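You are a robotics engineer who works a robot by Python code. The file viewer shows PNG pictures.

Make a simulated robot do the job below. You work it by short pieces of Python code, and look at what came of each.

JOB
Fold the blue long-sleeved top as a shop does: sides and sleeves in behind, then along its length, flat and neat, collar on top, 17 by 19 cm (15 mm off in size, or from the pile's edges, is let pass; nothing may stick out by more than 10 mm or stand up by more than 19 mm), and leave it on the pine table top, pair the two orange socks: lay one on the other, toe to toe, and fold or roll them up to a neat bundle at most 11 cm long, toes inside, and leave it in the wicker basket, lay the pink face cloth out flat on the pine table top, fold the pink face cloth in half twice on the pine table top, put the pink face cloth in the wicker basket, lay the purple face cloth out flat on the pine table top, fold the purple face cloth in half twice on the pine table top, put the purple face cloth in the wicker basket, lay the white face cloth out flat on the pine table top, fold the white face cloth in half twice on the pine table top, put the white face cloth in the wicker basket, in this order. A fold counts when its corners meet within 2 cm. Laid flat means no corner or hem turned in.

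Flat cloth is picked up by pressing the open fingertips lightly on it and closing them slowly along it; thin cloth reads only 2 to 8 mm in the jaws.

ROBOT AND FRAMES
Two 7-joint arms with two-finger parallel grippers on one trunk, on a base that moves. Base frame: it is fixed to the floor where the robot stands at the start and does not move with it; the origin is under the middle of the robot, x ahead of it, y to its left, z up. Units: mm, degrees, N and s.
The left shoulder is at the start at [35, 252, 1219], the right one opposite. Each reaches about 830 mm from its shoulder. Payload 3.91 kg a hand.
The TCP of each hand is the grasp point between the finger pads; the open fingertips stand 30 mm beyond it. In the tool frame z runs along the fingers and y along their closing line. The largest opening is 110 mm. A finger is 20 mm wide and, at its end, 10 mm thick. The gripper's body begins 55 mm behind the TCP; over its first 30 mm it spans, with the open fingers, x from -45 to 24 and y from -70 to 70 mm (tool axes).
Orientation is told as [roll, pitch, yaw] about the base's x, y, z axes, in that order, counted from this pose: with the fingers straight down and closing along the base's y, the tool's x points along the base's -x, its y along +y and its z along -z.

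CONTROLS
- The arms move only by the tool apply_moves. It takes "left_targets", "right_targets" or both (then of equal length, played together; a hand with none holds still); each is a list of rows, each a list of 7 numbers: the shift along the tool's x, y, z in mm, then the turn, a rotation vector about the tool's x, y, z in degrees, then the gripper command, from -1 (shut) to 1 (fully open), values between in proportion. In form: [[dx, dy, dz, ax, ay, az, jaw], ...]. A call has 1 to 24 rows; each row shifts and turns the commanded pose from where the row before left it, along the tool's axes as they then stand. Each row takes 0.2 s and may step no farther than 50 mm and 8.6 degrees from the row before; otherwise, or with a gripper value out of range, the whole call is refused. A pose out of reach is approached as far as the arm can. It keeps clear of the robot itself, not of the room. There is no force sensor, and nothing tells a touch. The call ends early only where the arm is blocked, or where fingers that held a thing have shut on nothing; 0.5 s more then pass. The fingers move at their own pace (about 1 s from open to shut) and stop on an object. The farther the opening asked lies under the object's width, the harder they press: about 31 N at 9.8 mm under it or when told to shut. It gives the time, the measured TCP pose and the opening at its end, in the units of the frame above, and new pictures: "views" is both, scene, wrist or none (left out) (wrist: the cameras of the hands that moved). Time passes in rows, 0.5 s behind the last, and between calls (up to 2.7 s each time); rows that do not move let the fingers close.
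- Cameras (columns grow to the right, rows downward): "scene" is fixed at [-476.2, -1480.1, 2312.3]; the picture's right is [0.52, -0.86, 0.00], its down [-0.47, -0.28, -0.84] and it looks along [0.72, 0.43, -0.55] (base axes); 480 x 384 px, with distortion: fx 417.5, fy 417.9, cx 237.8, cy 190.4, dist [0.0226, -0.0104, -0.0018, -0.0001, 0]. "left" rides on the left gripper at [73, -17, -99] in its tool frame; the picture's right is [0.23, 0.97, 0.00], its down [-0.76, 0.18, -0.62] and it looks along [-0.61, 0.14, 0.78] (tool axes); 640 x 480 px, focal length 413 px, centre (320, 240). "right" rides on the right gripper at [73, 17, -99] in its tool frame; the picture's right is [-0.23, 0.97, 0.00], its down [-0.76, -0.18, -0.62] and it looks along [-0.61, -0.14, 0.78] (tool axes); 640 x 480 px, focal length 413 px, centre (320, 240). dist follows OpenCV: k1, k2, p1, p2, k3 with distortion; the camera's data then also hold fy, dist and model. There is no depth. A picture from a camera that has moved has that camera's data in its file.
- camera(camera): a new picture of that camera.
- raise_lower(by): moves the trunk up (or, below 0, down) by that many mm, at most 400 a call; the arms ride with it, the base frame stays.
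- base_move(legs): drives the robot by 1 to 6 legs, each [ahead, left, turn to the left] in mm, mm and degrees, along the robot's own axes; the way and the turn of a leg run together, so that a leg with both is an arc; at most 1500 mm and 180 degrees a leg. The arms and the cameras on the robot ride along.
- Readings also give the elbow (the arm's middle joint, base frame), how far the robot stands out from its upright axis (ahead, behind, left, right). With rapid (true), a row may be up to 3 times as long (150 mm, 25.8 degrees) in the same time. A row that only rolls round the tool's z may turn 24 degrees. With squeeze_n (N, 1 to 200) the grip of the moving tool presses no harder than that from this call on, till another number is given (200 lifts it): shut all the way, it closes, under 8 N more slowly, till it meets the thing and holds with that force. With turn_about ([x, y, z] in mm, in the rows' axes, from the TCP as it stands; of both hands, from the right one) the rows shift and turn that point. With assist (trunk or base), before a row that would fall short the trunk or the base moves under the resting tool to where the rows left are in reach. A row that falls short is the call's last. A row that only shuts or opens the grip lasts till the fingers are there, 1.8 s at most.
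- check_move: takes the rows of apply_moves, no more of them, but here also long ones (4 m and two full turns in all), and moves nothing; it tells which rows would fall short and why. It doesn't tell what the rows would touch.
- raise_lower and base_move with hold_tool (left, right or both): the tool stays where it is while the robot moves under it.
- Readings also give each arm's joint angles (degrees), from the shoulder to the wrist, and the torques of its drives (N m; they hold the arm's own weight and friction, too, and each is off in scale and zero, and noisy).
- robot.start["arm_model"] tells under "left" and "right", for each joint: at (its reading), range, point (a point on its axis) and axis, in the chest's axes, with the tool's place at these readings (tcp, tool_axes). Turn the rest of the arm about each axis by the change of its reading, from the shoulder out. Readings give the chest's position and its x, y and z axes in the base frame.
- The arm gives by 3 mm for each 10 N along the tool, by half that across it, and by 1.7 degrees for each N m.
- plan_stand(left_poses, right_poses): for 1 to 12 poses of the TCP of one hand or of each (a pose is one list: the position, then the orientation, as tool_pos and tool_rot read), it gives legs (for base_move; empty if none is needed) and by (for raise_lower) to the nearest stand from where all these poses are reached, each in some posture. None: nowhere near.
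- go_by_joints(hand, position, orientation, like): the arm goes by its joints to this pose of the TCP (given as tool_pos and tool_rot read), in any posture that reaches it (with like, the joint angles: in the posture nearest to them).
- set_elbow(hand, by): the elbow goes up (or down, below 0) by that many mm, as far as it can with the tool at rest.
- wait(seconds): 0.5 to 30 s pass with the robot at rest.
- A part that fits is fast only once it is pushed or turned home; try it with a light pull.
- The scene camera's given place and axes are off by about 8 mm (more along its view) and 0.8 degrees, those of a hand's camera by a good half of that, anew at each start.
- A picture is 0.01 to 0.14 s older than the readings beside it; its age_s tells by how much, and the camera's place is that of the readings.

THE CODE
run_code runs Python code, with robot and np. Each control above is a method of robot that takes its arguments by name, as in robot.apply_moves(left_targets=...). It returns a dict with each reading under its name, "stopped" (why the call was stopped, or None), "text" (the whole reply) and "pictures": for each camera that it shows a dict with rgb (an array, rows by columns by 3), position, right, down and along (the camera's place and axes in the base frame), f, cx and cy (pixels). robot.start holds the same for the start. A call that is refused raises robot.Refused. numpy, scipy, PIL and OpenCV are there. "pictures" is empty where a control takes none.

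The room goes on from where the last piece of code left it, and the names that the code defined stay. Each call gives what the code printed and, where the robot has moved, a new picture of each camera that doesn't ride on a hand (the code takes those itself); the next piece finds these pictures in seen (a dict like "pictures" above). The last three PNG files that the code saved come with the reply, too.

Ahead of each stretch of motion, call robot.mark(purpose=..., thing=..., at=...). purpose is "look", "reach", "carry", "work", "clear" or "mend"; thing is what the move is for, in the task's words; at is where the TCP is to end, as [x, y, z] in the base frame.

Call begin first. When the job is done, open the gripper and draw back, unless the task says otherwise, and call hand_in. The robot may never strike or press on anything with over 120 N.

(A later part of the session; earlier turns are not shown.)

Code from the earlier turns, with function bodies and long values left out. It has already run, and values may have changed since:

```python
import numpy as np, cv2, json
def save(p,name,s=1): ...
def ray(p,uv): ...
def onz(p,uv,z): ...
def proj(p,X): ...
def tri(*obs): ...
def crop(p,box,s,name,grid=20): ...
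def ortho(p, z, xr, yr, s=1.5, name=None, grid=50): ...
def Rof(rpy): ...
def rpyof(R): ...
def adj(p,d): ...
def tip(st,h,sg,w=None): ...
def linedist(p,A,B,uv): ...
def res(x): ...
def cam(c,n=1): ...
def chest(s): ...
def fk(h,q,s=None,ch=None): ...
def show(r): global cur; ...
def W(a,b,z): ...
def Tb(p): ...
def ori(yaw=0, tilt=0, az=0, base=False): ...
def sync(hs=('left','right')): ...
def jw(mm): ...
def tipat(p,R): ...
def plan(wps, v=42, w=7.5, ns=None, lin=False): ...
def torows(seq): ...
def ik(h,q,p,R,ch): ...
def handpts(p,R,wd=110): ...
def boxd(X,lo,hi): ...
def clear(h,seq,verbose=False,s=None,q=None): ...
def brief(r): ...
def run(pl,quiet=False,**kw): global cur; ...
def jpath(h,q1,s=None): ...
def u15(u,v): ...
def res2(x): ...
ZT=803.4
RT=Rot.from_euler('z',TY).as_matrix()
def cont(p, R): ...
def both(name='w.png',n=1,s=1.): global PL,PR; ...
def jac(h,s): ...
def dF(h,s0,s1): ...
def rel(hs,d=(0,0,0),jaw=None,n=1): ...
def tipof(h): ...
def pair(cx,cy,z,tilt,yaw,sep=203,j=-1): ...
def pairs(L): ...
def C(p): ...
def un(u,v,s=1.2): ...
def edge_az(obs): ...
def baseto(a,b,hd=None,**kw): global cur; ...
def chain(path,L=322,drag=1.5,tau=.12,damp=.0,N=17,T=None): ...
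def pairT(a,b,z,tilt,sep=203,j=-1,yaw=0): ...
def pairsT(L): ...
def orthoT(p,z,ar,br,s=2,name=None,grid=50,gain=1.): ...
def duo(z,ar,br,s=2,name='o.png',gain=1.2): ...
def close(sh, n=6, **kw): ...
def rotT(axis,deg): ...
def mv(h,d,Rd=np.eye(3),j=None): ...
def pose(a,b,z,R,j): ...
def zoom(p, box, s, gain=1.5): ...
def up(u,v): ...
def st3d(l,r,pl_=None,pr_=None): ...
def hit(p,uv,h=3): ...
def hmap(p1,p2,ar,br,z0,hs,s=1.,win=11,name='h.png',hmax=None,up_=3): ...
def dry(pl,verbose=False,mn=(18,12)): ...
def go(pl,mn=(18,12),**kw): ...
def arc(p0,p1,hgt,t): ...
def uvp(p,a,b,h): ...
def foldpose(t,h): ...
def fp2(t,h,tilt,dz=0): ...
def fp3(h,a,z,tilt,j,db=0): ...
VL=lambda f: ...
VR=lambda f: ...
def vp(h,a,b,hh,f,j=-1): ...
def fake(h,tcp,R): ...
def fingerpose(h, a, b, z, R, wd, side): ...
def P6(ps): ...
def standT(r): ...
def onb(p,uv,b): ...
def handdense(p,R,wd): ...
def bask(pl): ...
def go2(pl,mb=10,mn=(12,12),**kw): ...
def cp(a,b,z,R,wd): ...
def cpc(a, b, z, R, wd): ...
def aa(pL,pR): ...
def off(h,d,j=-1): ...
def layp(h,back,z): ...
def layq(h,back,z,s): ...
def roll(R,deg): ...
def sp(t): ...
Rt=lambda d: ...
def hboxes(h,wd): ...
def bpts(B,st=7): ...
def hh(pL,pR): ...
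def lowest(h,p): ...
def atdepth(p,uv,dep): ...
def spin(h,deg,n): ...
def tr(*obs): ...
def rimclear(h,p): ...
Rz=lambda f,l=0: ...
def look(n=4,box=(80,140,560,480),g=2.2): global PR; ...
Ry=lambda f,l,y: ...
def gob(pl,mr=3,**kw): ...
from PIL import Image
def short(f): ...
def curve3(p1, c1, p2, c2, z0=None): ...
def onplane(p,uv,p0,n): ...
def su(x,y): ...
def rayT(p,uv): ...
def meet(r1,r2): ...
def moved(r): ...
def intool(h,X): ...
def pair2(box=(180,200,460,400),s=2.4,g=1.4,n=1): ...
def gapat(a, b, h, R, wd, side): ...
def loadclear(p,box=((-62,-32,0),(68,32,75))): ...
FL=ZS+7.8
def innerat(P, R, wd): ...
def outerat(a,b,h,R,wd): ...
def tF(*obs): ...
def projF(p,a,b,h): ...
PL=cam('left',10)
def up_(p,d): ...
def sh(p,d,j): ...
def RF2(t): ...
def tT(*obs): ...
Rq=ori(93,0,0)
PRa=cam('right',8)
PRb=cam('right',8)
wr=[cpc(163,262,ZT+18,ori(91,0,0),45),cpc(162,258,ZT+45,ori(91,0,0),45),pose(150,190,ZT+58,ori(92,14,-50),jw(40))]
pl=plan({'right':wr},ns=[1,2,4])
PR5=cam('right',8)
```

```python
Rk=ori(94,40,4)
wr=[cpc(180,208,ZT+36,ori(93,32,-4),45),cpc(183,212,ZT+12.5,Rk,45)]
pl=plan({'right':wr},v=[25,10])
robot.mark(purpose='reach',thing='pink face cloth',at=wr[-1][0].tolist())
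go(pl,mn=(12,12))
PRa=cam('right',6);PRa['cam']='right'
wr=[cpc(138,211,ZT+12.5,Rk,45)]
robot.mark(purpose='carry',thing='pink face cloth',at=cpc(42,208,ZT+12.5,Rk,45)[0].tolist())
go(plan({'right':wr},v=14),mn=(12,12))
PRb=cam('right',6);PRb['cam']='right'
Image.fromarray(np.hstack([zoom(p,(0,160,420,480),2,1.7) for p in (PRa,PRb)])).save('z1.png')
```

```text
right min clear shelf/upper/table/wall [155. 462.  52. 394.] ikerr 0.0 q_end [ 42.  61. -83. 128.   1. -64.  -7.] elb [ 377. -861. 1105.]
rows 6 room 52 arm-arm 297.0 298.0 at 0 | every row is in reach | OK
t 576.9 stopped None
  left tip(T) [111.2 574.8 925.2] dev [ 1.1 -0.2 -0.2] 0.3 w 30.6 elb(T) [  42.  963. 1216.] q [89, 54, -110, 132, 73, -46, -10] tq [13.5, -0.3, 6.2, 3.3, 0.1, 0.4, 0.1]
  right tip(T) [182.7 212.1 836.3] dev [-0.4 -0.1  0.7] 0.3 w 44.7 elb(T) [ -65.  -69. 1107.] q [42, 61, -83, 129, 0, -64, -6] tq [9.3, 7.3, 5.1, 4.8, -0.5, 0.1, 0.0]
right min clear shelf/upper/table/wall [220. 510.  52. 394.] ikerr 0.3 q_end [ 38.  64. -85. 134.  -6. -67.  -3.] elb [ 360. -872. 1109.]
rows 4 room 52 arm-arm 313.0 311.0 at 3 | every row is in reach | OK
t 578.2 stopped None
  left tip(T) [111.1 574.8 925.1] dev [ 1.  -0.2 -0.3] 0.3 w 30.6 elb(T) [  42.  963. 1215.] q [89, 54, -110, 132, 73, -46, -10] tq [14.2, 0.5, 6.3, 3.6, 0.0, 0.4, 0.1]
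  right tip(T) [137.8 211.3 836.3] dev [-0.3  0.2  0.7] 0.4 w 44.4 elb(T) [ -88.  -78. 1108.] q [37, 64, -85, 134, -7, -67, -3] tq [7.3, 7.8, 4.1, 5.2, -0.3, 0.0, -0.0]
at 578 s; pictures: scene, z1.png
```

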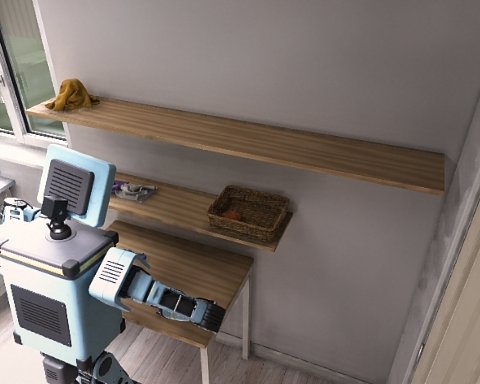

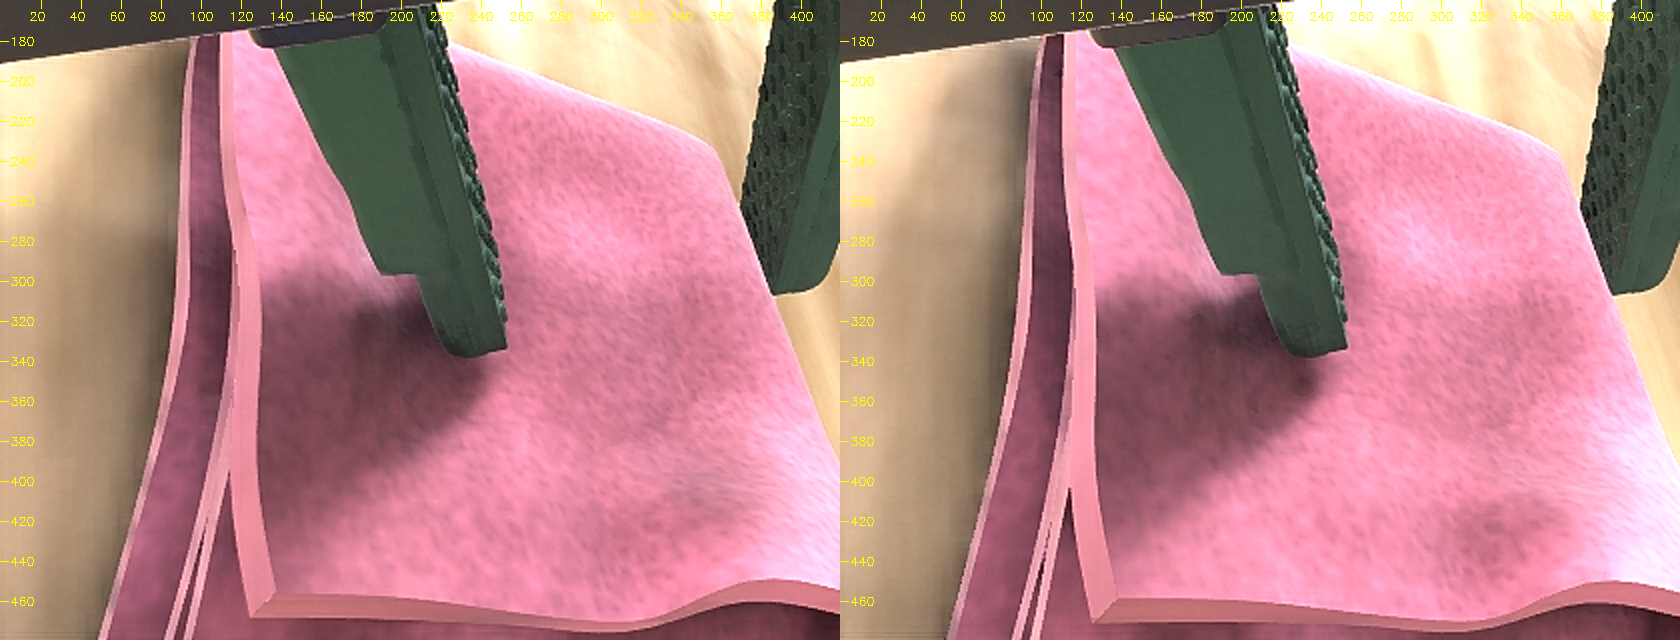

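```python
print('L1',hit(PRb,[(92,240),(92,300),(82,380),(56,470)],3).tolist())
print('L2/3',hit(PRb,[(113,240),(118,300),(114,380),(88,470)],11).tolist())
wr=[cpc(46,207,ZT+12.5,ori(93,42,3),45)]
go(plan({'right':wr},v=20),mn=(12,12))
PRb=cam('right',6);PRb['cam']='right'
Image.fromarray(zoom(PRb,(0,160,420,480),3,1.7)).save('z1.png')
print('L1',hit(PRb,[(92,240),(92,300),(82,380),(56,470)],3).tolist())
orthoT(PRb,ZT,(-60,140),(130,310),4,'o.png',grid=20,gain=1.5)
```

```text
L1 [[71.2, 232.9], [75.4, 210.1], [77.4, 185.1], [76.1, 163.2]]
L2/3 [[75.7, 228.7], [80.6, 206.8], [83.2, 182.5], [80.8, 161.1]]
right min clear shelf/upper/table/wall [255. 509.  51. 439.] ikerr 0.0 q_end [ 25.  68. -91. 142. -27. -74.   5.] elb [ 318. -889. 1109.]
rows 5 room 51 arm-arm 311.0 312.0 at 0 | every row is in reach | OK
t 579.8 stopped None
  left tip(T) [111.4 574.9 925. ] dev [ 1.3 -0.1 -0.4] 0.3 w 30.6 elb(T) [  42.  963. 1216.] q [89, 54, -110, 132, 73, -46, -10] tq [14.0, -0.2, 6.4, 3.5, 0.1, 0.4, 0.1]
  right tip(T) [ 46.4 207.1 837. ] dev [ 0.3 -0.   0.7] 0.2 w 44.4 elb(T) [-128.  -88. 1111.] q [25, 68, -92, 142, -28, -74, 6] tq [3.8, 8.8, 2.0, 5.8, -0.5, -0.2, -0.0]
L1 [[-18.9, 228.9], [-15.2, 206.4], [-13.6, 181.6], [-15.3, 160.0]]
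at 580 s; pictures: scene, z1.png, o.png
```

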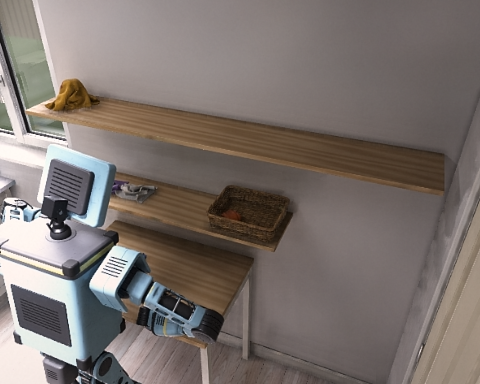

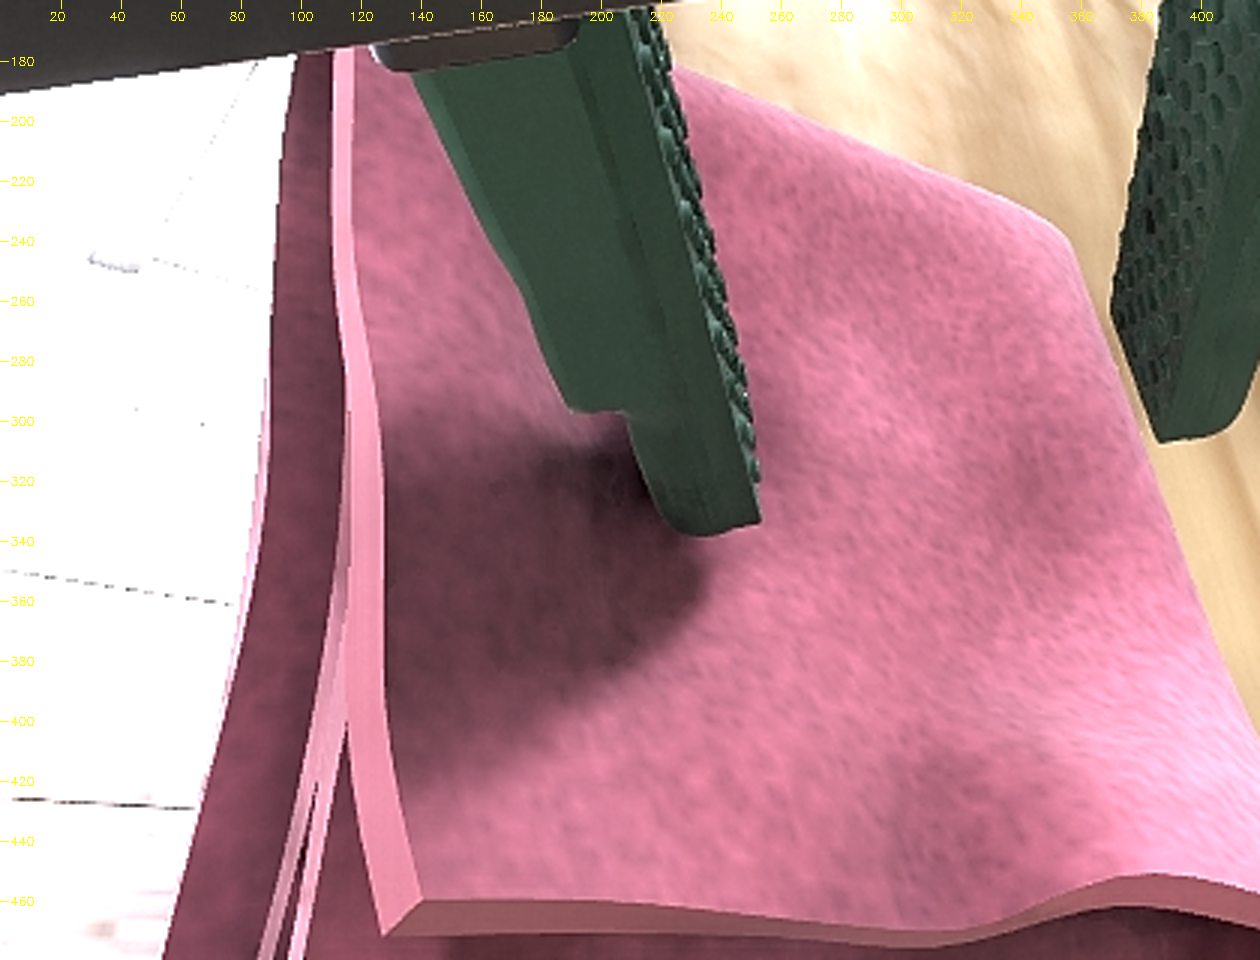

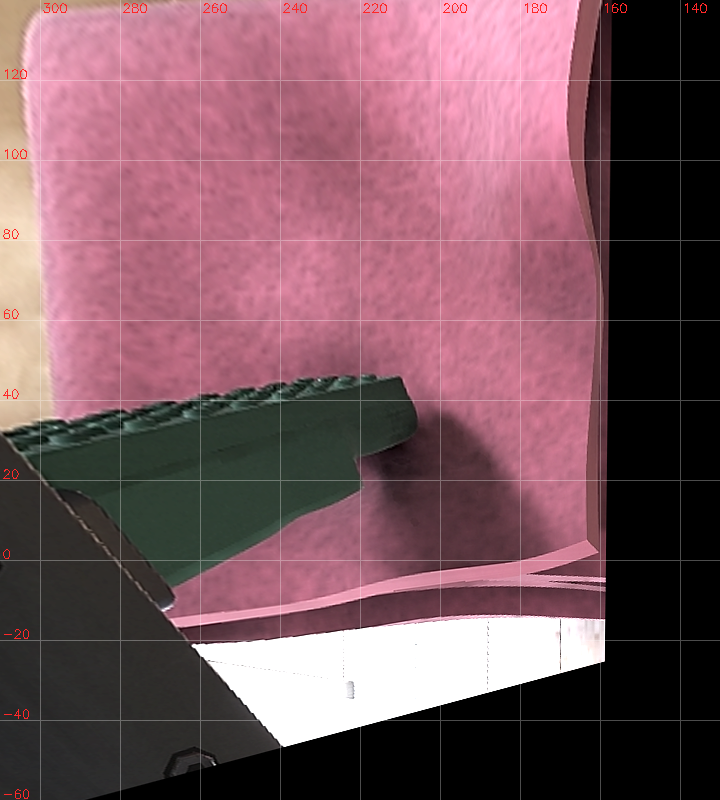

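```python
Rg=ori(95,55,5)
w1=cpc(34,206,ZT+12.5,ori(94,45,4),45)
go(plan({'right':[w1]},ns=[2]),mn=(12,12),quiet=True)
wr=[gapat(14,205,33,ori(94,48,4),48,1),gapat(-36,200,26,ori(95,54,5),56,1),gapat(-42,199,-4,Rg,60,1),gapat(-30,200,-20,Rg,60,1)]
pl=plan({'right':wr},v=[14,24,18,14])
robot.mark(purpose='reach',thing='pink face cloth',at=gapat(-3,202,-21,Rg,60,1)[0].tolist())
go(pl,mn=(12,12))
PRb=cam('right',6);PRb['cam']='right'
Image.fromarray(zoom(PRb,(100,160,640,480),2.4,1.5)).save('z1.png')
```

```text
right min clear shelf/upper/table/wall [330. 509.  79. 532.] ikerr 0.0 q_end [ 23.  68. -94. 141. -35. -74.   8.] elb [ 311. -892. 1111.]
rows 2 room 82 arm-arm 318.0 320.0 at 0 | every row is in reach | OK
right min clear shelf/upper/table/wall [342. 509.  86. 545.] ikerr 0.2 q_end [  13.   65. -100.  130.  -61.  -77.   21.] elb [ 283. -886. 1089.]
rows 7 room 95 arm-arm 323.0 326.0 at 0 | every row is in reach | OK
t 582.5 stopped None
  left tip(T) [111.3 574.8 925. ] dev [ 1.2 -0.2 -0.4] 0.3 w 30.6 elb(T) [  42.  963. 1216.] q [89, 54, -110, 132, 73, -46, -11] tq [14.0, -0.0, 6.5, 3.6, 0.1, 0.4, 0.1]
  right tip(T) [-13.4 201.  808.4] dev [-0.5 -0.6  0.4] 0.2 w 59.4 elb(T) [-164.  -81. 1090.] q [13, 65, -100, 130, -61, -77, 21] tq [2.0, 10.3, 1.0, 6.4, -0.7, -0.2, -0.1]
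at 582 s; pictures: scene, z1.png
```

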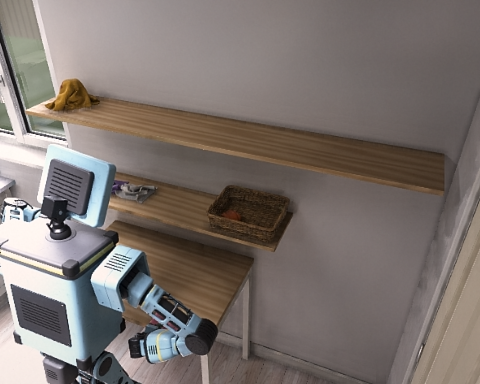

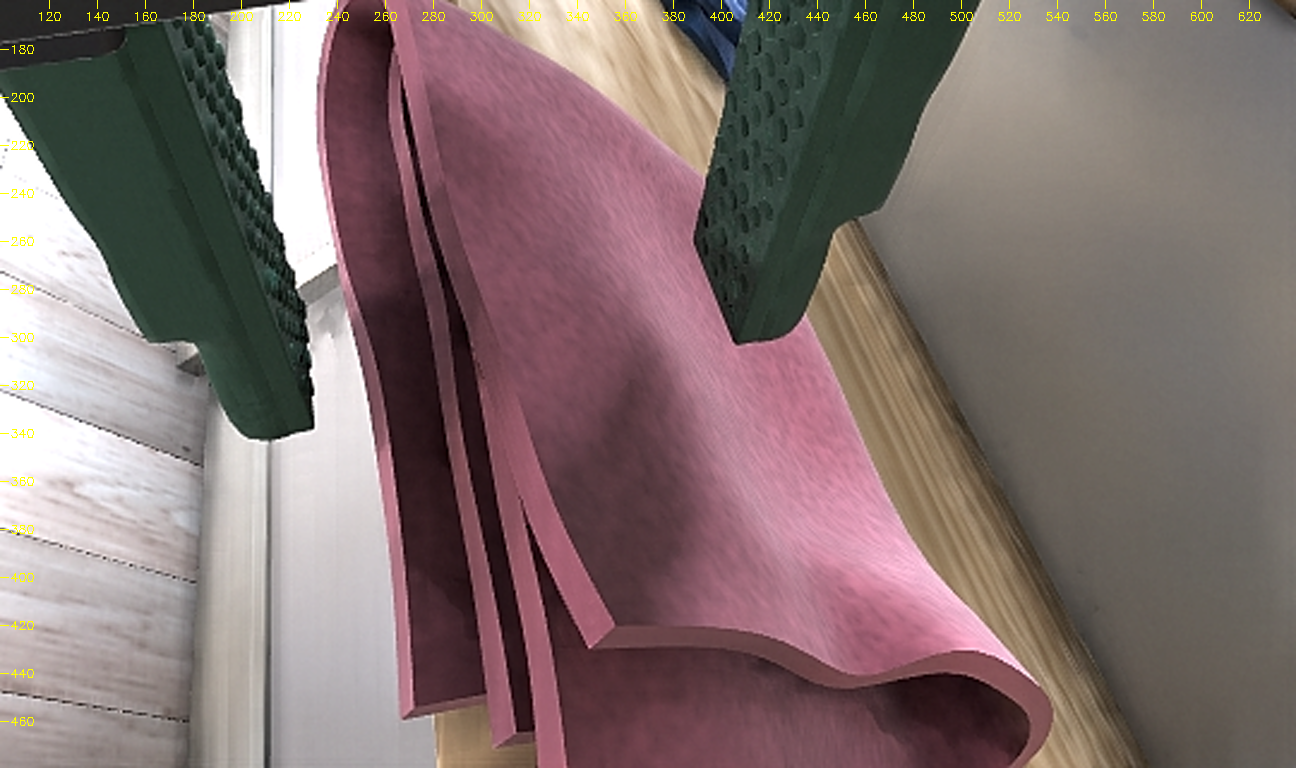

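```python
def atb(p,uv,b):
    o,v=rayT(p,uv);return (o+v*(b-o[1])/v[1]-[0,0,ZT]).round(1)
def ata(p,uv,a):
    o,v=rayT(p,uv);return (o+v*(a-o[0])/v[0]-[0,0,ZT]).round(1)
print('edge',[ata(PRb,(282,470),a).tolist() for a in (-5,0,5,10)])
for uv in [(246,280),(255,330),(268,457)]:
    print('L1',uv,[ata(PRb,uv,a).tolist() for a in (-30,-26,-22)])
for uv in [(277,280),(283,330),(306,470)]:
    print('L2',uv,[ata(PRb,uv,a).tolist() for a in (-26,-22,-18)])
print(atb(PRb,(230,338),190))
```

```text
edge [[-5.0, 153.1, -21.1], [0.0, 154.7, -25.0], [5.0, 156.2, -28.9], [10.0, 157.8, -32.8]]
L1 (246, 280) [[-30.0, 207.9, -9.3], [-26.0, 212.0, -12.8], [-22.0, 216.2, -16.3]]
L1 (255, 330) [[-30.0, 186.6, -6.9], [-26.0, 189.8, -10.2], [-22.0, 192.9, -13.6]]
L1 (268, 457) [[-30.0, 149.2, -5.5], [-26.0, 150.7, -8.8], [-22.0, 152.1, -12.1]]
L2 (277, 280) [[-26.0, 204.0, 1.0], [-22.0, 207.8, -1.9], [-18.0, 211.5, -4.8]]
L2 (283, 330) [[-26.0, 184.4, 1.0], [-22.0, 187.3, -1.9], [-18.0, 190.2, -4.8]]
L2 (306, 470) [[-26.0, 144.3, 2.7], [-22.0, 145.5, -0.1], [-18.0, 146.7, -2.9]]
[-28.5 190.  -19. ]
at 582 s; pictures: none, as the robot has not moved
```

```python
wr=[gapat(-22,201,-31,Rg,72,1),gapat(-7,202,-33,Rg,72,1)]
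go(plan({'right':wr},ns=[2,2]),mn=(12,12),quiet=True)
e=gapat(-4,203,5,Rg,8,1);e=(e[0],e[1],-1)
wr=[gapat(-8.5,202,-12,Rg,48,1),e,e]
run(plan({'right':wr},ns=[3,5,1],lin=True))
PRb=cam('right',6);PRb['cam']='right'
Image.fromarray(zoom(PRb,(100,160,640,480),2.4,1.5)).save('z1.png')
```

```text
right min clear shelf/upper/table/wall [399. 510.  70. 562.] ikerr 0.1 q_end [ 16.  63. -98. 128. -57. -74.  20.] elb [ 293. -881. 1084.]
rows 4 room 70 arm-arm 348.0 337.0 at 4 | every row is in reach | OK
t 585.8 stopped None
  left tip(T) [111.3 574.8 925. ] dev [ 1.2 -0.2 -0.4] 0.3 w 30.6 elb(T) [  42.  963. 1216.] q [89, 54, -110, 132, 73, -46, -11] tq [14.0, 0.2, 6.4, 3.6, 0.0, 0.4, 0.1]
  right tip(T) [ -1.7 202.6 811.9] dev [ 0.1 -0.6  0.3] 0.4 w 9.9 elb(T) [-161.  -81. 1092.] q [14, 65, -98, 131, -59, -76, 19] tq [1.9, 9.7, 0.5, 6.4, -0.6, -0.3, 0.1]
at 586 s; pictures: scene, z1.png
```

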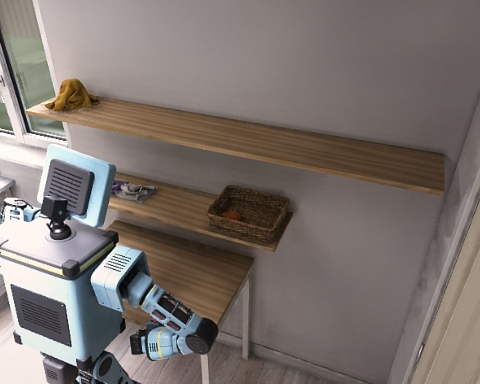

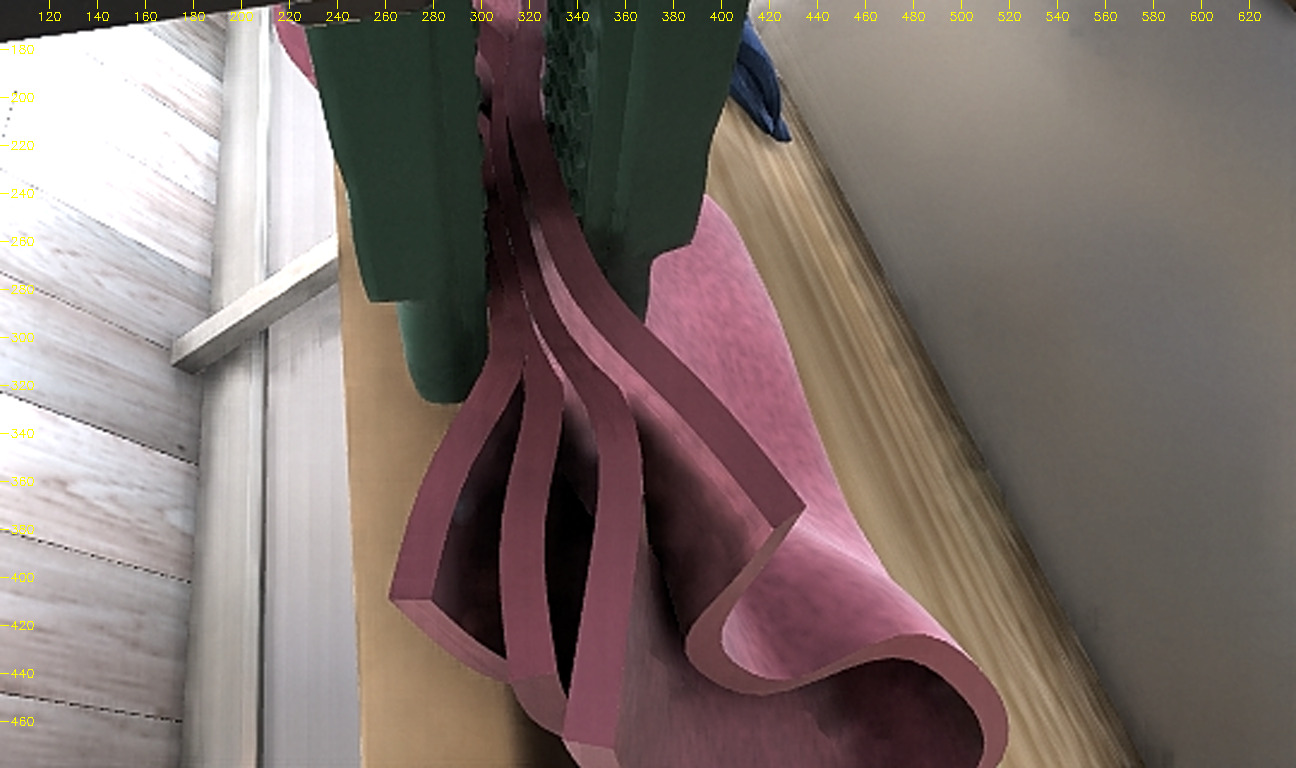

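```python
def RB(t,az=0,yaw=90): return ori(yaw,t,az)
carry=[pose(12,198,ZT+70,RB(55,3,93),-1),pose(90,140,1010,RB(55,-5,88),-1),pose(170,30,1200,RB(55,-12,82),-1),pose(250,-50,1335,RB(55,-10,84),-1),pose(385,-76,1342,RB(54,-5,88),-1),pose(470,-76,1292,RB(52,-3,90),-1)]
land=[pose(488,-76,FL+108,RB(50,-3),-1),pose(470,-76,FL+84,RB(43,-3),-1),pose(440,-76,FL+48,RB(31,-3),-1),pose(418,-76,FL+16,RB(19,-3),-1)]
pl=plan({'right':carry+land},v=[30,42,42,42,36,28,20,18,18,14])
dry(pl,mn=(12,12))
for p in pl['right'][-16:]: print(Tb(p[0]+30*p[1][:,2]).round(),rimclear('right',p))
```

```text
right min clear shelf/upper/table/wall [ 20.  59.  90. 109.] ikerr 235.4 q_end [ -43.  142.   19.   50.  144.  -63. -103.] elb [ 481. -767. 1406.]
rows 31 room 59 arm-arm 342.0 342.0 at 1 | right hand would fall short: row 2, 3, 4, 5, 6, 7, 8, 9, 10, 11, 12, 13, 14, 15, 16, 17, 18, 19, 20, 21, 22, 23, 24 (row 2: joint 4 at its end (1 is at the shoulder); short by 27.0 mm and 1.0 degrees; another posture of the arm reaches the last pose; with assist the robot looks for a place from which the rows are in reach) | NOT OK
[ 252.  -51. 1335.] (116, [247.0, -41.0, 173.0])
[ 283.  -60. 1338.] (101, [278.0, -50.0, 176.0])
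[ 321.  -69. 1340.] (91, [316.0, -59.0, 179.0])
[ 359.  -75. 1342.] (92, [354.0, -64.0, 180.0])
[ 391.  -76. 1342.] (101, [360.0, -64.0, 187.0])
[ 419.  -76. 1332.] (86, [311.0, -27.0, 173.0])
[ 444.  -76. 1316.] (69, [335.0, -28.0, 157.0])
[ 464.  -76. 1297.] (53, [355.0, -29.0, 140.0])
[ 481.  -76. 1282.] (47, [371.0, -29.0, 126.0])
[ 487.  -76. 1265.] (42, [374.0, -29.0, 118.0])
[ 474.  -76. 1249.] (29, [365.0, -29.0, 107.0])
[ 461.  -76. 1233.] (15, [353.0, -29.0, 100.0])
[ 447.  -76. 1217.] (6, [342.0, -29.0, 94.0])
[ 436.  -76. 1202.] (1, [334.0, -29.0, 89.0])
[ 426.  -76. 1189.] (-7, [333.0, -29.0, 87.0])
[ 418.  -76. 1176.] (-8, [336.0, -99.0, 86.0])
at 586 s; pictures: scene
```

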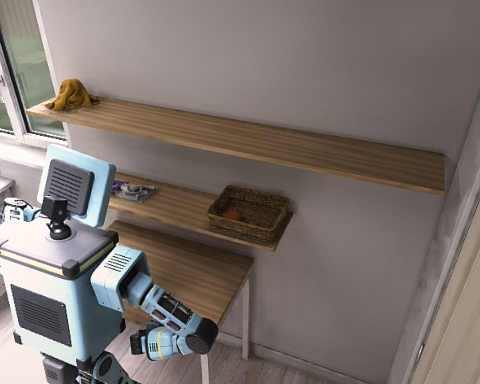

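```python
im=zoom(PL,(250,110,390,240),8,1.8)
Rh=ori(93,0,0);ph=tipat(W(163.7,249.5,822),Rh)
for x,y,z in [(-10,22.6,30),(-10,-22.6,30),(-25,-55,-55),(-25,-70,-55),(-45,-55,-55),(-45,-70,-55),(-45,-70,-85),(-25,-55,-40)]:
    u=np.array([639,479])-proj(C(PL),[ph+Rh@np.array([x,y,z])])[0]
    pt=(int((u[0]-250+.5)*8),int((u[1]-110+.5)*8));cv2.circle(im,pt,4,(255,255,0),-1);cv2.putText(im,str((x,y,z)),(pt[0]+5,pt[1]),0,.4,(255,255,0),1)
Image.fromarray(im).save('z1.png')
```

```text
at 586 s; pictures: z1.png
```

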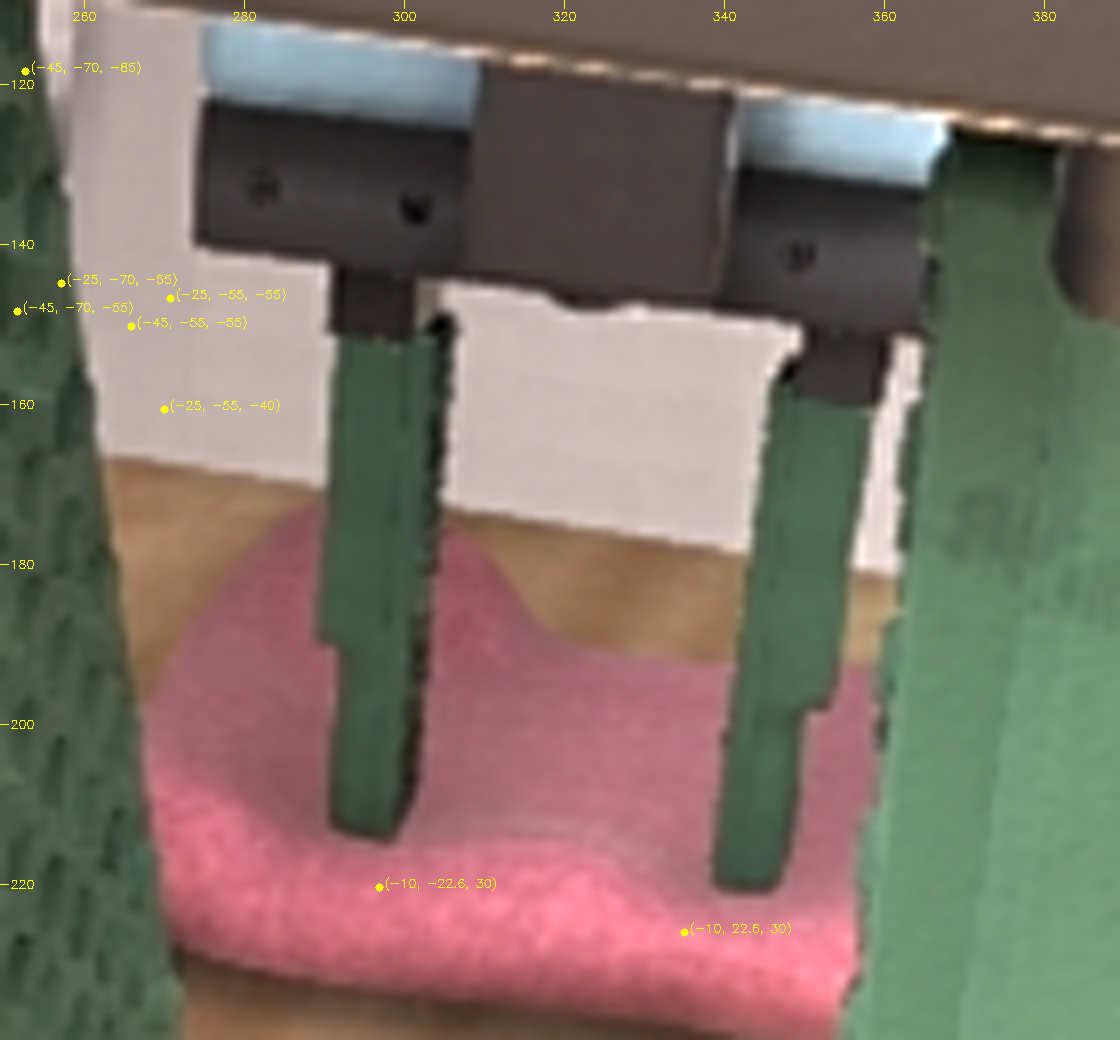

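```python
def hboxes(h,wd):
    s=-17 if h=='left' else 17;hw=max(57,wd/2+16)
    B=[((-45,-hw,-85),(24,hw,-55)),((-48,-62,-125),(35,62,-85)),((24,s-22,-135),(95,s+22,-85)),((-48,-48,-230),(48,48,-125))]
    for sg in(-1,1):
        for z0,z1,t in((5,30,11),(-55,5,20)):
            y=sorted((sg*wd/2,sg*(wd/2+t)));B.append(((-10,y[0],z0),(10,y[1],z1)))
    return B
def RA(t,az): return ori(90+az,t,az)
carry=[pose(0,185,ZT+26,RA(57,11),-1),pose(12,125,ZT+76,RA(58,20),-1),pose(75,40,960,RA(55,16),-1),pose(170,-30,1110,RA(47,6),-1),pose(235,-62,1270,RA(48,0),-1),pose(300,-72,1342,RA(53,0),-1),pose(400,-76,1340,RA(53,0),-1),pose(485,-76,1296,RB(51,-3),-1)]
land=[pose(512,-76,FL+108,RB(48,-4),-1),pose(496,-76,FL+84,RB(42,-5),-1),pose(470,-76,FL+48,RB(32,-7),-1),pose(448,-76,FL+16,RB(23,-10),-1)]
pl=plan({'right':carry+land},v=[20,34,42,42,42,42,36,28,20,18,18,14])
dry(pl,mn=(12,12))
for p in pl['right'][-10:]: print(Tb(p[0]+30*p[1][:,2]).round(),rimclear('right',p))
_=clear('right',pl['right'][::2],True)
```

```text
right min clear shelf/upper/table/wall [19. 48. 90. 85.] ikerr 0.1 q_end [-46. 146.  15.  46. -30.  58.  75.] elb [ 497. -744. 1401.]
rows 33 room 48 arm-arm 342.0 358.0 at 0 | every row is in reach | OK
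[ 470.  -76. 1307.] (78, [369.0, -29.0, 162.0])
[ 489.  -76. 1293.] (75, [388.0, -29.0, 148.0])
[ 507.  -76. 1279.] (74, [380.0, -24.0, 153.0])
[ 511.  -76. 1264.] (64, [519.0, -66.0, 119.0])
[ 499.  -76. 1248.] (57, [376.0, -23.0, 135.0])
[ 487.  -76. 1231.] (46, [368.0, -22.0, 127.0])
[ 475.  -76. 1215.] (36, [360.0, -22.0, 120.0])
[ 465.  -76. 1201.] (27, [368.0, -26.0, 101.0])
[ 456.  -76. 1188.] (20, [363.0, -26.0, 94.0])
[ 448.  -76. 1176.] (14, [356.0, -25.0, 94.0])
[-26. 201. 829.] [405. 510.  90. 598.   0.] [ 14.  65. -98. 131. -59. -76.  20.] [-161.  -80. 1090.]
[-23. 167. 856.] [389. 510. 102. 594.   0.] [  16.   77. -100.  133.  -68.  -65.   25.] [-164. -109. 1154.]
[-11. 112. 899.] [357. 510. 104. 581.   0.] [ 19.  93. -99. 135. -78. -51.  38.] [-177. -126. 1247.]
[ 27.  58. 947.] [303. 496. 126. 544.   0.] [ 24. 107. -92. 137. -76. -40.  50.] [-195. -119. 1324.]
[  70.   17. 1004.] [245. 494. 179. 501.   0.] [ 29. 118. -81. 138. -69. -26.  58.] [-216. -100. 1381.]
[ 113.  -12. 1068.] [187. 428. 247. 459.   0.] [ 28. 127. -65. 137. -54. -13.  61.] [-223.  -75. 1428.]
[ 152.  -34. 1137.] [134. 344. 320. 422.   0.] [ 24. 134. -49. 132. -44.  -1.  67.] [-218.  -46. 1471.]
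[ 180.  -50. 1214.] [116. 269. 396. 394.   0.] [ 27. 138. -40. 125. -39.  11.  72.] [-230.  -27. 1488.]
[ 211.  -62. 1288.] [139. 194. 427. 363.   0.] [ 24. 141. -30. 115. -35.  22.  76.] [-221.  -14. 1503.]
[ 264.  -71. 1357.] [180. 115. 427. 309.   0.] [ 17. 139. -18. 101. -31.  28.  76.] [-188.  -16. 1505.]
[ 334.  -75. 1359.] [180.  72. 427. 239.   0.] [  2. 138.  -7.  88. -29.  29.  75.] [-120.  -18. 1498.]
[ 397.  -76. 1354.] [175.  54. 427. 176.   0.] [-14. 139.   3.  73. -27.  32.  74.] [ -55.   -9. 1482.]
[ 447.  -75. 1326.] [146.  55. 427. 126.   0.] [-27. 141.  10.  62. -26.  32.  73.] [  -1.    3. 1457.]
[ 484.  -75. 1299.] [118.  75. 427.  90.   0.] [-39. 144.  16.  50. -25.  37.  72.] [  43.   18. 1425.]
[ 478.  -74. 1270.] [ 87.  89. 427.  97.   0.] [-41. 145.  15.  48. -26.  41.  73.] [  53.   22. 1418.]
[ 458.  -74. 1240.] [ 56. 101. 427. 116.   0.] [-42. 145.  14.  49. -28.  48.  74.] [  57.   25. 1415.]
[ 443.  -74. 1215.] [ 30. 109. 427. 121.   0.] [-44. 146.  14.  47. -29.  55.  75.] [  64.   27. 1407.]
right min clear shelf/upper/table/wall [30. 54. 90. 90.] ikerr 0.2 q_end [-44. 146.  14.  47. -29.  55.  75.] elb [ 493. -747. 1407.]
at 586 s; pictures: scene
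```

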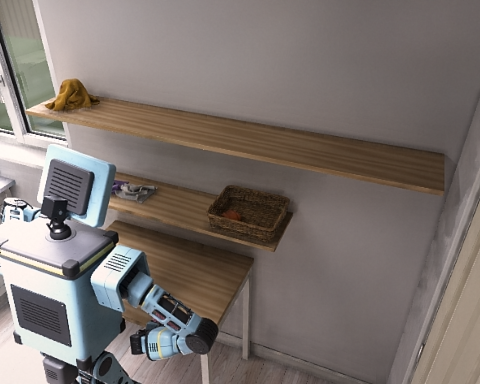

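```python
def test(carry,v=None,verb=False):
    pl=plan({'right':carry+land},v=v or ([20,34]+[42]*(len(carry)-4)+[36,28,20,18,18,14]))
    dry(pl,mn=(12,12))
    if verb:clear('right',pl['right'][::2],True)
    return pl
c2=[pose(4,185,ZT+28,RA(59,8),-1),pose(50,115,ZT+92,RA(64,9),-1),pose(160,60,925,RA(57,6),-1),pose(222,15,1010,RA(42,2),-1),pose(232,-30,1160,RA(34,0),-1),pose(250,-62,1290,RA(42,0),-1),pose(310,-72,1342,RA(52,0),-1),pose(400,-76,1340,RA(53,0),-1),pose(485,-76,1296,RB(51,-3),-1)]
pl=test(c2,verb=True)
```

```text
right min clear shelf/upper/table/wall [19. 48. 84. 85.] ikerr 0.3 q_end [-50. 140.  33.  46. 130. -63. -98.] elb [ 494. -767. 1381.]
rows 34 room 48 arm-arm 342.0 357.0 at 0 | every row is in reach | OK
[-26. 201. 829.] [405. 510.  90. 598.   0.] [ 14.  65. -98. 131. -59. -76.  20.] [-161.  -80. 1090.]
[-17. 170. 858.] [389. 510.  98. 588.   0.] [ 15.  73. -99. 133. -67. -72.  25.] [-164. -102. 1135.]
[ 13. 122. 900.] [347. 510.  86. 558.   0.] [ 18.  86. -97. 136. -70. -65.  33.] [-168. -121. 1204.]
[ 72.  84. 923.] [281. 510.  86. 499.   0.] [ 26.  93. -90. 136. -58. -52.  35.] [-171. -126. 1248.]
[144.  52. 947.] [199. 501. 117. 428.   0.] [ 34.  96. -78. 133. -30. -37.  21.] [-170. -126. 1264.]
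[ 194.   23. 1010.] [114. 428. 195. 380.   0.] [ 31. 100. -54. 130.  27. -32. -19.] [-171. -124. 1294.]
[ 208.   -2. 1082.] [ 89. 341. 277. 368.   0.] [ 27. 107. -36. 127.  64. -36. -44.] [-178. -116. 1340.]
[ 213.  -24. 1163.] [ 76. 261. 364. 364.   0.] [ 28. 113. -24. 121.  91. -45. -62.] [-188. -104. 1377.]
[ 220.  -46. 1245.] [101. 202. 427. 357.   0.] [ 31. 115. -17. 114. 103. -52. -71.] [-200.  -97. 1391.]
[ 233.  -63. 1319.] [154. 148. 427. 343.   0.] [ 30. 115.  -7. 105. 108. -56. -77.] [-198.  -95. 1397.]
[ 299.  -73. 1360.] [181.  91. 427. 274.   0.] [ 11. 116.   9.  94. 109. -48. -80.] [-152.  -88. 1412.]
[ 370.  -76. 1358.] [179.  63. 427. 203.   0.] [-11. 123.  21.  80. 118. -42. -86.] [ -87.  -65. 1430.]
[ 425.  -75. 1341.] [161.  48. 427. 148.   0.] [-26. 129.  28.  67. 124. -40. -91.] [ -30.  -40. 1429.]
[ 467.  -75. 1311.] [131.  66. 427. 107.   0.] [-37. 134.  33.  57. 127. -40. -95.] [  16.  -19. 1412.]
[ 489.  -74. 1284.] [103.  84. 427.  85.   0.] [-46. 138.  37.  47. 131. -44. -99.] [  49.   -0. 1393.]
[ 468.  -74. 1254.] [ 71.  95. 427. 108.   0.] [-46. 138.  34.  49. 130. -50. -98.] [  48.   -1. 1394.]
[ 450.  -74. 1227.] [ 42. 107. 427. 119.   0.] [-47. 139.  33.  48. 130. -57. -98.] [  54.    2. 1390.]
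[ 436.  -74. 1204.] [ 19. 119. 422. 122.   0.] [-49. 140.  33.  46. 131. -63. -99.] [  63.    8. 1382.]
right min clear shelf/upper/table/wall [19. 48. 86. 85.] ikerr 0.2 q_end [-49. 140.  33.  46. 131. -63. -99.] elb [ 494. -766. 1382.]
at 586 s; pictures: scene
```

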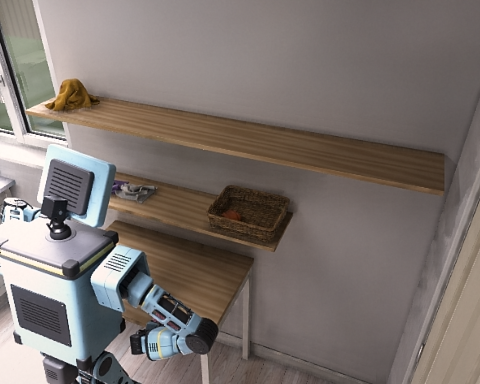

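```python
c3=[pose(12,200,ZT+44,RA(62,4),-1),pose(62,190,ZT+102,RA(74,3),-1),pose(165,180,ZT+108,RA(70,0),-1),pose(232,175,ZT+120,RA(54,0),-1),pose(250,165,ZT+160,RA(36,0),-1),pose(240,140,1110,RA(27,0),-1),pose(245,60,1260,RA(32,-3),-1),pose(310,-45,1340,RA(46,-3),-1),pose(400,-76,1340,RA(52,0),-1),pose(485,-76,1296,RB(51,-3),-1)]
pl=test(c3,verb=True)
```

```text
right min clear shelf/upper/table/wall [19. 46. 65. 84.] ikerr 0.1 q_end [ 98.  46. -60.  46.  66. -89. -95.] elb [ 511. -784. 1276.]
rows 36 room 46 arm-arm 342.0 341.0 at 6 | every row is in reach | OK
[-26. 201. 829.] [405. 510.  90. 598.   0.] [ 14.  65. -98. 131. -59. -76.  20.] [-161.  -80. 1090.]
[-11. 197. 868.] [386. 510.  94. 582.   0.] [ 13.  67. -98. 134. -67. -80.  21.] [-162.  -85. 1099.]
[ 38. 188. 914.] [327. 510.  68. 533.   0.] [ 17.  69. -94. 137. -70. -80.  21.] [-152.  -93. 1114.]
[124. 181. 920.] [254. 510.  69. 448.   0.] [ 28.  68. -87. 135. -50. -73.  17.] [-121.  -90. 1118.]
[197. 176. 935.] [166. 510. 102. 375.   0.] [ 42.  68. -80. 134. -15. -65.   2.] [ -84.  -90. 1136.]
[228. 169. 967.] [106. 441. 157. 347.   0.] [ 56.  68. -76. 132.  21. -66. -14.] [ -57.  -90. 1164.]
[ 231.  159. 1026.] [ 60. 359. 230. 344.   0.] [ 67.  70. -71. 132.  46. -74. -25.] [ -49.  -95. 1194.]
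[ 227.  145. 1116.] [ 69. 268. 328. 341.   0.] [ 78.  71. -63. 132.  67. -85. -32.] [ -45.  -98. 1227.]
[ 227.  118. 1197.] [ 69. 207. 400. 341.   0.] [ 87.  73. -57. 127.  78. -93. -38.] [ -49. -102. 1252.]
[ 228.   73. 1270.] [115. 166. 418. 341.   0.] [ 95.  74. -52. 120.  83. -99. -46.] [ -59. -105. 1270.]
[ 245.   13. 1329.] [158. 120. 426. 331.   0.] [ 98.  76. -49. 109.  82. -98. -58.] [ -70. -109. 1279.]
[ 291.  -45. 1361.] [180.  82. 425. 283.   0.] [ 99.  74. -48.  96.  77. -90. -70.] [ -61. -105. 1280.]
[ 360.  -74. 1359.] [180.  61. 420. 214.   0.] [ 98.  67. -49.  81.  73. -81. -81.] [ -22.  -89. 1280.]
[ 418.  -76. 1345.] [165.  46. 418. 155.   0.] [ 99.  58. -51.  68.  69. -76. -87.] [  19.  -63. 1282.]
[ 463.  -75. 1314.] [134.  64. 415. 111.   0.] [ 99.  52. -53.  58.  66. -71. -90.] [  49.  -40. 1280.]
[ 490.  -74. 1287.] [106.  83. 416.  84.   0.] [100.  46. -54.  47.  64. -70. -95.] [  74.  -14. 1285.]
[ 469.  -74. 1256.] [ 73.  94. 414. 107.   0.] [ 99.  47. -56.  49.  65. -77. -94.] [  71.  -18. 1280.]
[ 450.  -74. 1227.] [ 43. 106. 412. 119.   0.] [ 98.  47. -58.  48.  65. -84. -94.] [  72.  -17. 1277.]
[ 436.  -74. 1204.] [ 19. 119. 410. 122.   0.] [ 98.  46. -60.  46.  66. -89. -95.] [  77.  -12. 1276.]
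right min clear shelf/upper/table/wall [19. 46. 68. 84.] ikerr 0.3 q_end [ 98.  46. -60.  46.  66. -89. -95.] elb [ 511. -784. 1276.]
at 586 s; pictures: scene
```

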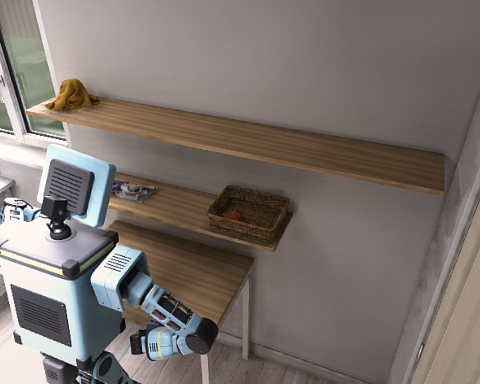

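```python
CARRY=[pose(10,200,ZT+46,RA(62,4),-1),pose(60,190,ZT+104,RA(74,3),-1),pose(165,180,ZT+112,RA(70,0),-1),pose(230,175,ZT+124,RA(54,0),-1),pose(246,165,ZT+164,RA(36,0),-1),pose(238,140,1110,RA(27,0),-1),pose(240,68,1272,RA(32,-3),-1),pose(282,-28,1344,RA(45,-3),-1),pose(345,-68,1349,RA(53,0),-1),pose(415,-76,1336,RA(53,0),-1)]
pl=plan({'right':CARRY},v=[20,32,38,38,38,42,42,42,38,30])
robot.mark(purpose='carry',thing='pink face cloth',at=land[-1][0].tolist())
gob(pl)
PR=cam('right',4);PR['cam']='right';Image.fromarray(zoom(PR,(0,100,640,480),2,1.5)).save('z1.png')
S=cam('scene',10);S['rgb']=np.clip(S['rgb']*2.0,0,255).astype(np.uint8);crop(S,(195,150,295,245),10,'s.png')
```

```text
rim 71
right min clear shelf/upper/table/wall [ 58.  59.  67. 182.] ikerr 0.2 q_end [ 98.  63. -49.  75.  71. -77. -84.] elb [ 441. -861. 1278.]
rows 27 room 58 arm-arm 342.0 341.0 at 7 | every row is in reach | OK
t 592.2 stopped None
  left tip(T) [111.5 574.8 925.2] dev [ 1.4 -0.2 -0.2] 0.3 w 30.6 elb(T) [  42.  963. 1216.] q [89, 54, -110, 132, 73, -46, -10] tq [14.0, 0.2, 6.4, 3.3, 0.1, 0.5, 0.0]
  right tip(T) [ 415.6  -75.3 1336. ] dev [0.8 0.6 0.2] 0.5 w 9.9 elb(T) [  -2.  -78. 1279.] q [98, 63, -49, 75, 72, -77, -84] tq [16.7, 1.3, 7.1, 2.3, -0.2, 1.1, -0.1]
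at 593 s; pictures: scene, z1.png, s.png
```

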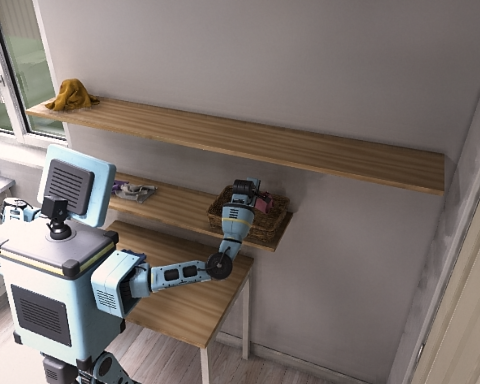

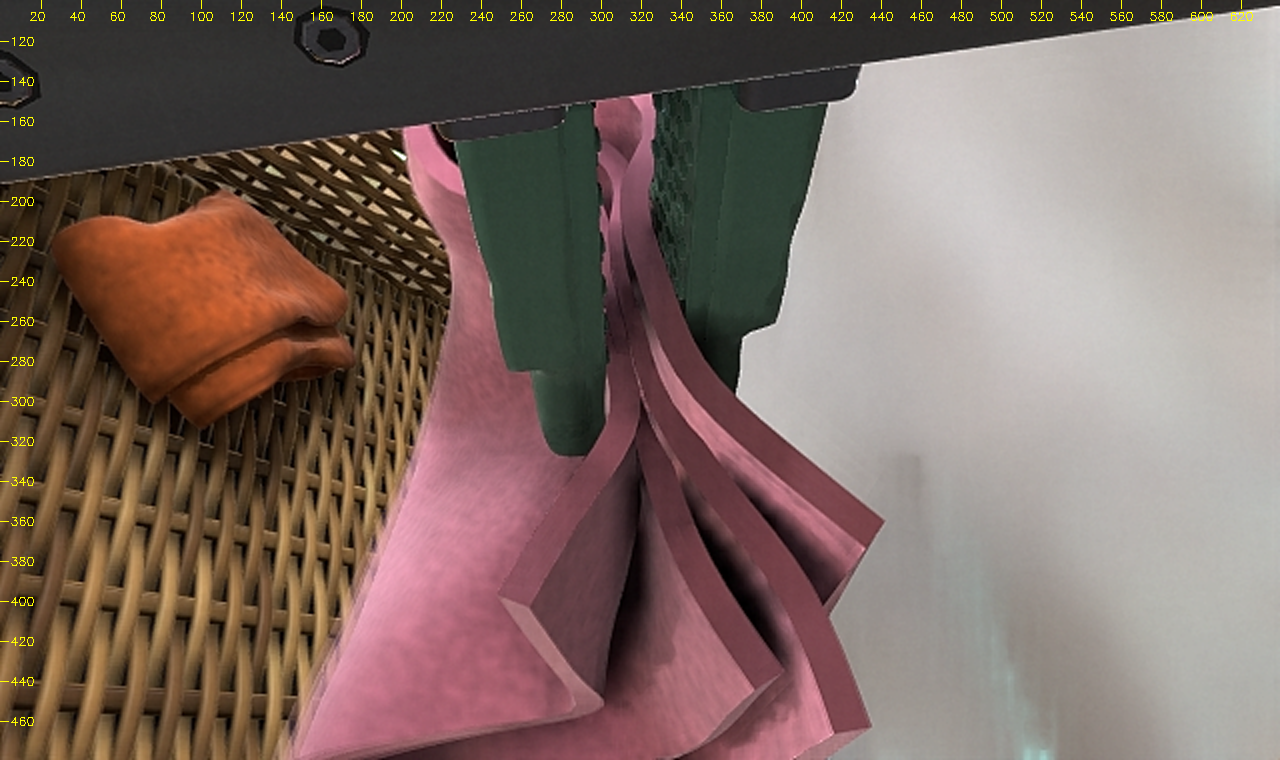

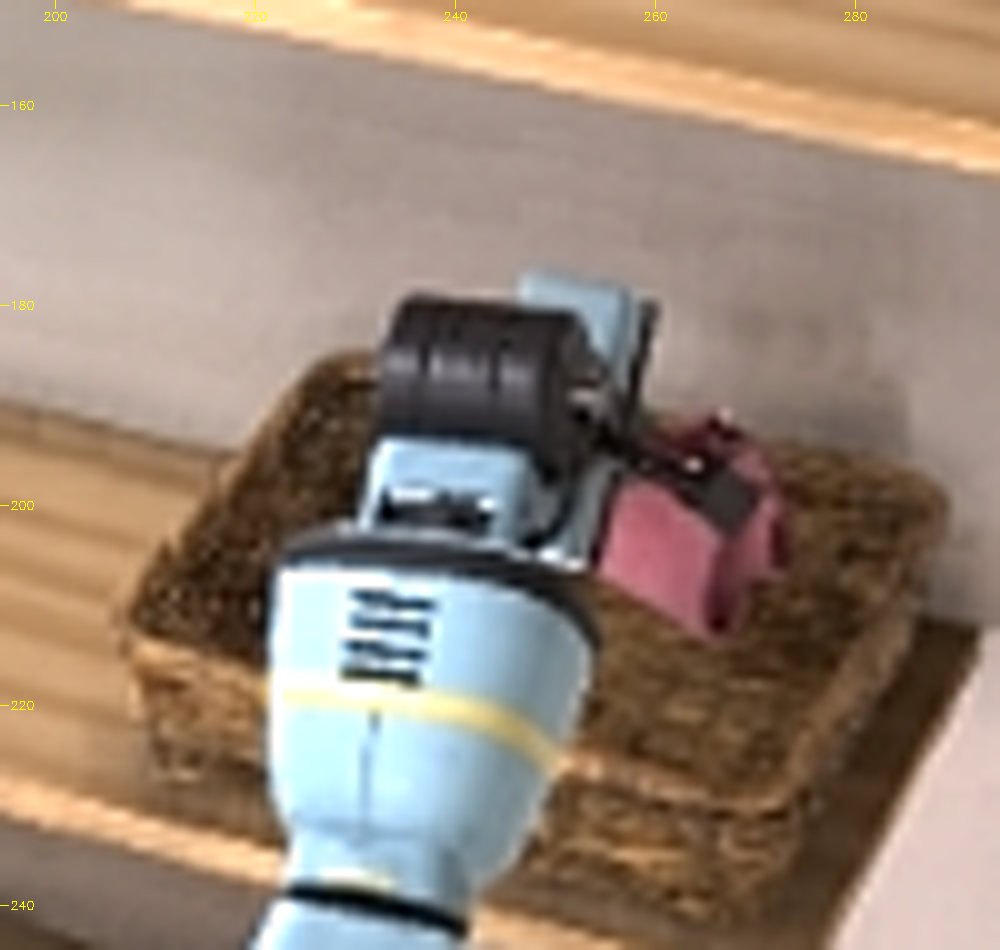

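```python
S0=cam('scene',10);q=C(S0);o=Tb(q['position'])
for uv in [(266,213.3),(272.7,206.5),(255,206.5)]:
    v=(ray(q,[uv])@RT)[0];print(uv,[(o+v*(b-o[1])/v[1]).round().tolist() for b in (-145,-130,-115,-75)])
def atbF(p,uv,b):
    o,v=rayT(p,uv);return (o+v*(b-o[1])/v[1]).round()
for uv in [(224,235),(205,320),(175,400),(146,478)]: print(uv,[atbF(PR,uv,b).tolist() for b in (-10,-45,-75,-105,-130)])
print('socks',hit(PR,[(100,312),(176,280),(76,300)],FL-ZT+5).tolist())
```

```text
(266, 213.3) [[324.0, -145.0, 1315.0], [372.0, -130.0, 1279.0], [420.0, -115.0, 1243.0], [547.0, -75.0, 1147.0]]
(272.7, 206.5) [[415.0, -145.0, 1290.0], [467.0, -130.0, 1253.0], [518.0, -115.0, 1217.0], [654.0, -75.0, 1118.0]]
(255, 206.5) [[186.0, -145.0, 1439.0], [229.0, -130.0, 1407.0], [272.0, -115.0, 1375.0], [386.0, -75.0, 1291.0]]
(224, 235) [[425.0, -10.0, 1289.0], [395.0, -45.0, 1318.0], [370.0, -75.0, 1342.0], [344.0, -105.0, 1367.0], [323.0, -130.0, 1387.0]]
(205, 320) [[472.0, -10.0, 1219.0], [431.0, -45.0, 1265.0], [395.0, -75.0, 1305.0], [360.0, -105.0, 1344.0], [330.0, -130.0, 1377.0]]
(175, 400) [[541.0, -10.0, 1100.0], [482.0, -45.0, 1176.0], [432.0, -75.0, 1241.0], [381.0, -105.0, 1307.0], [339.0, -130.0, 1361.0]]
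(146, 478) [[677.0, -10.0, 866.0], [584.0, -45.0, 1001.0], [504.0, -75.0, 1117.0], [424.0, -105.0, 1232.0], [358.0, -130.0, 1329.0]]
socks [[431.7, 10.8], [491.8, 60.2], [415.5, 14.6]]
at 593 s; pictures: none, as the robot has not moved
```

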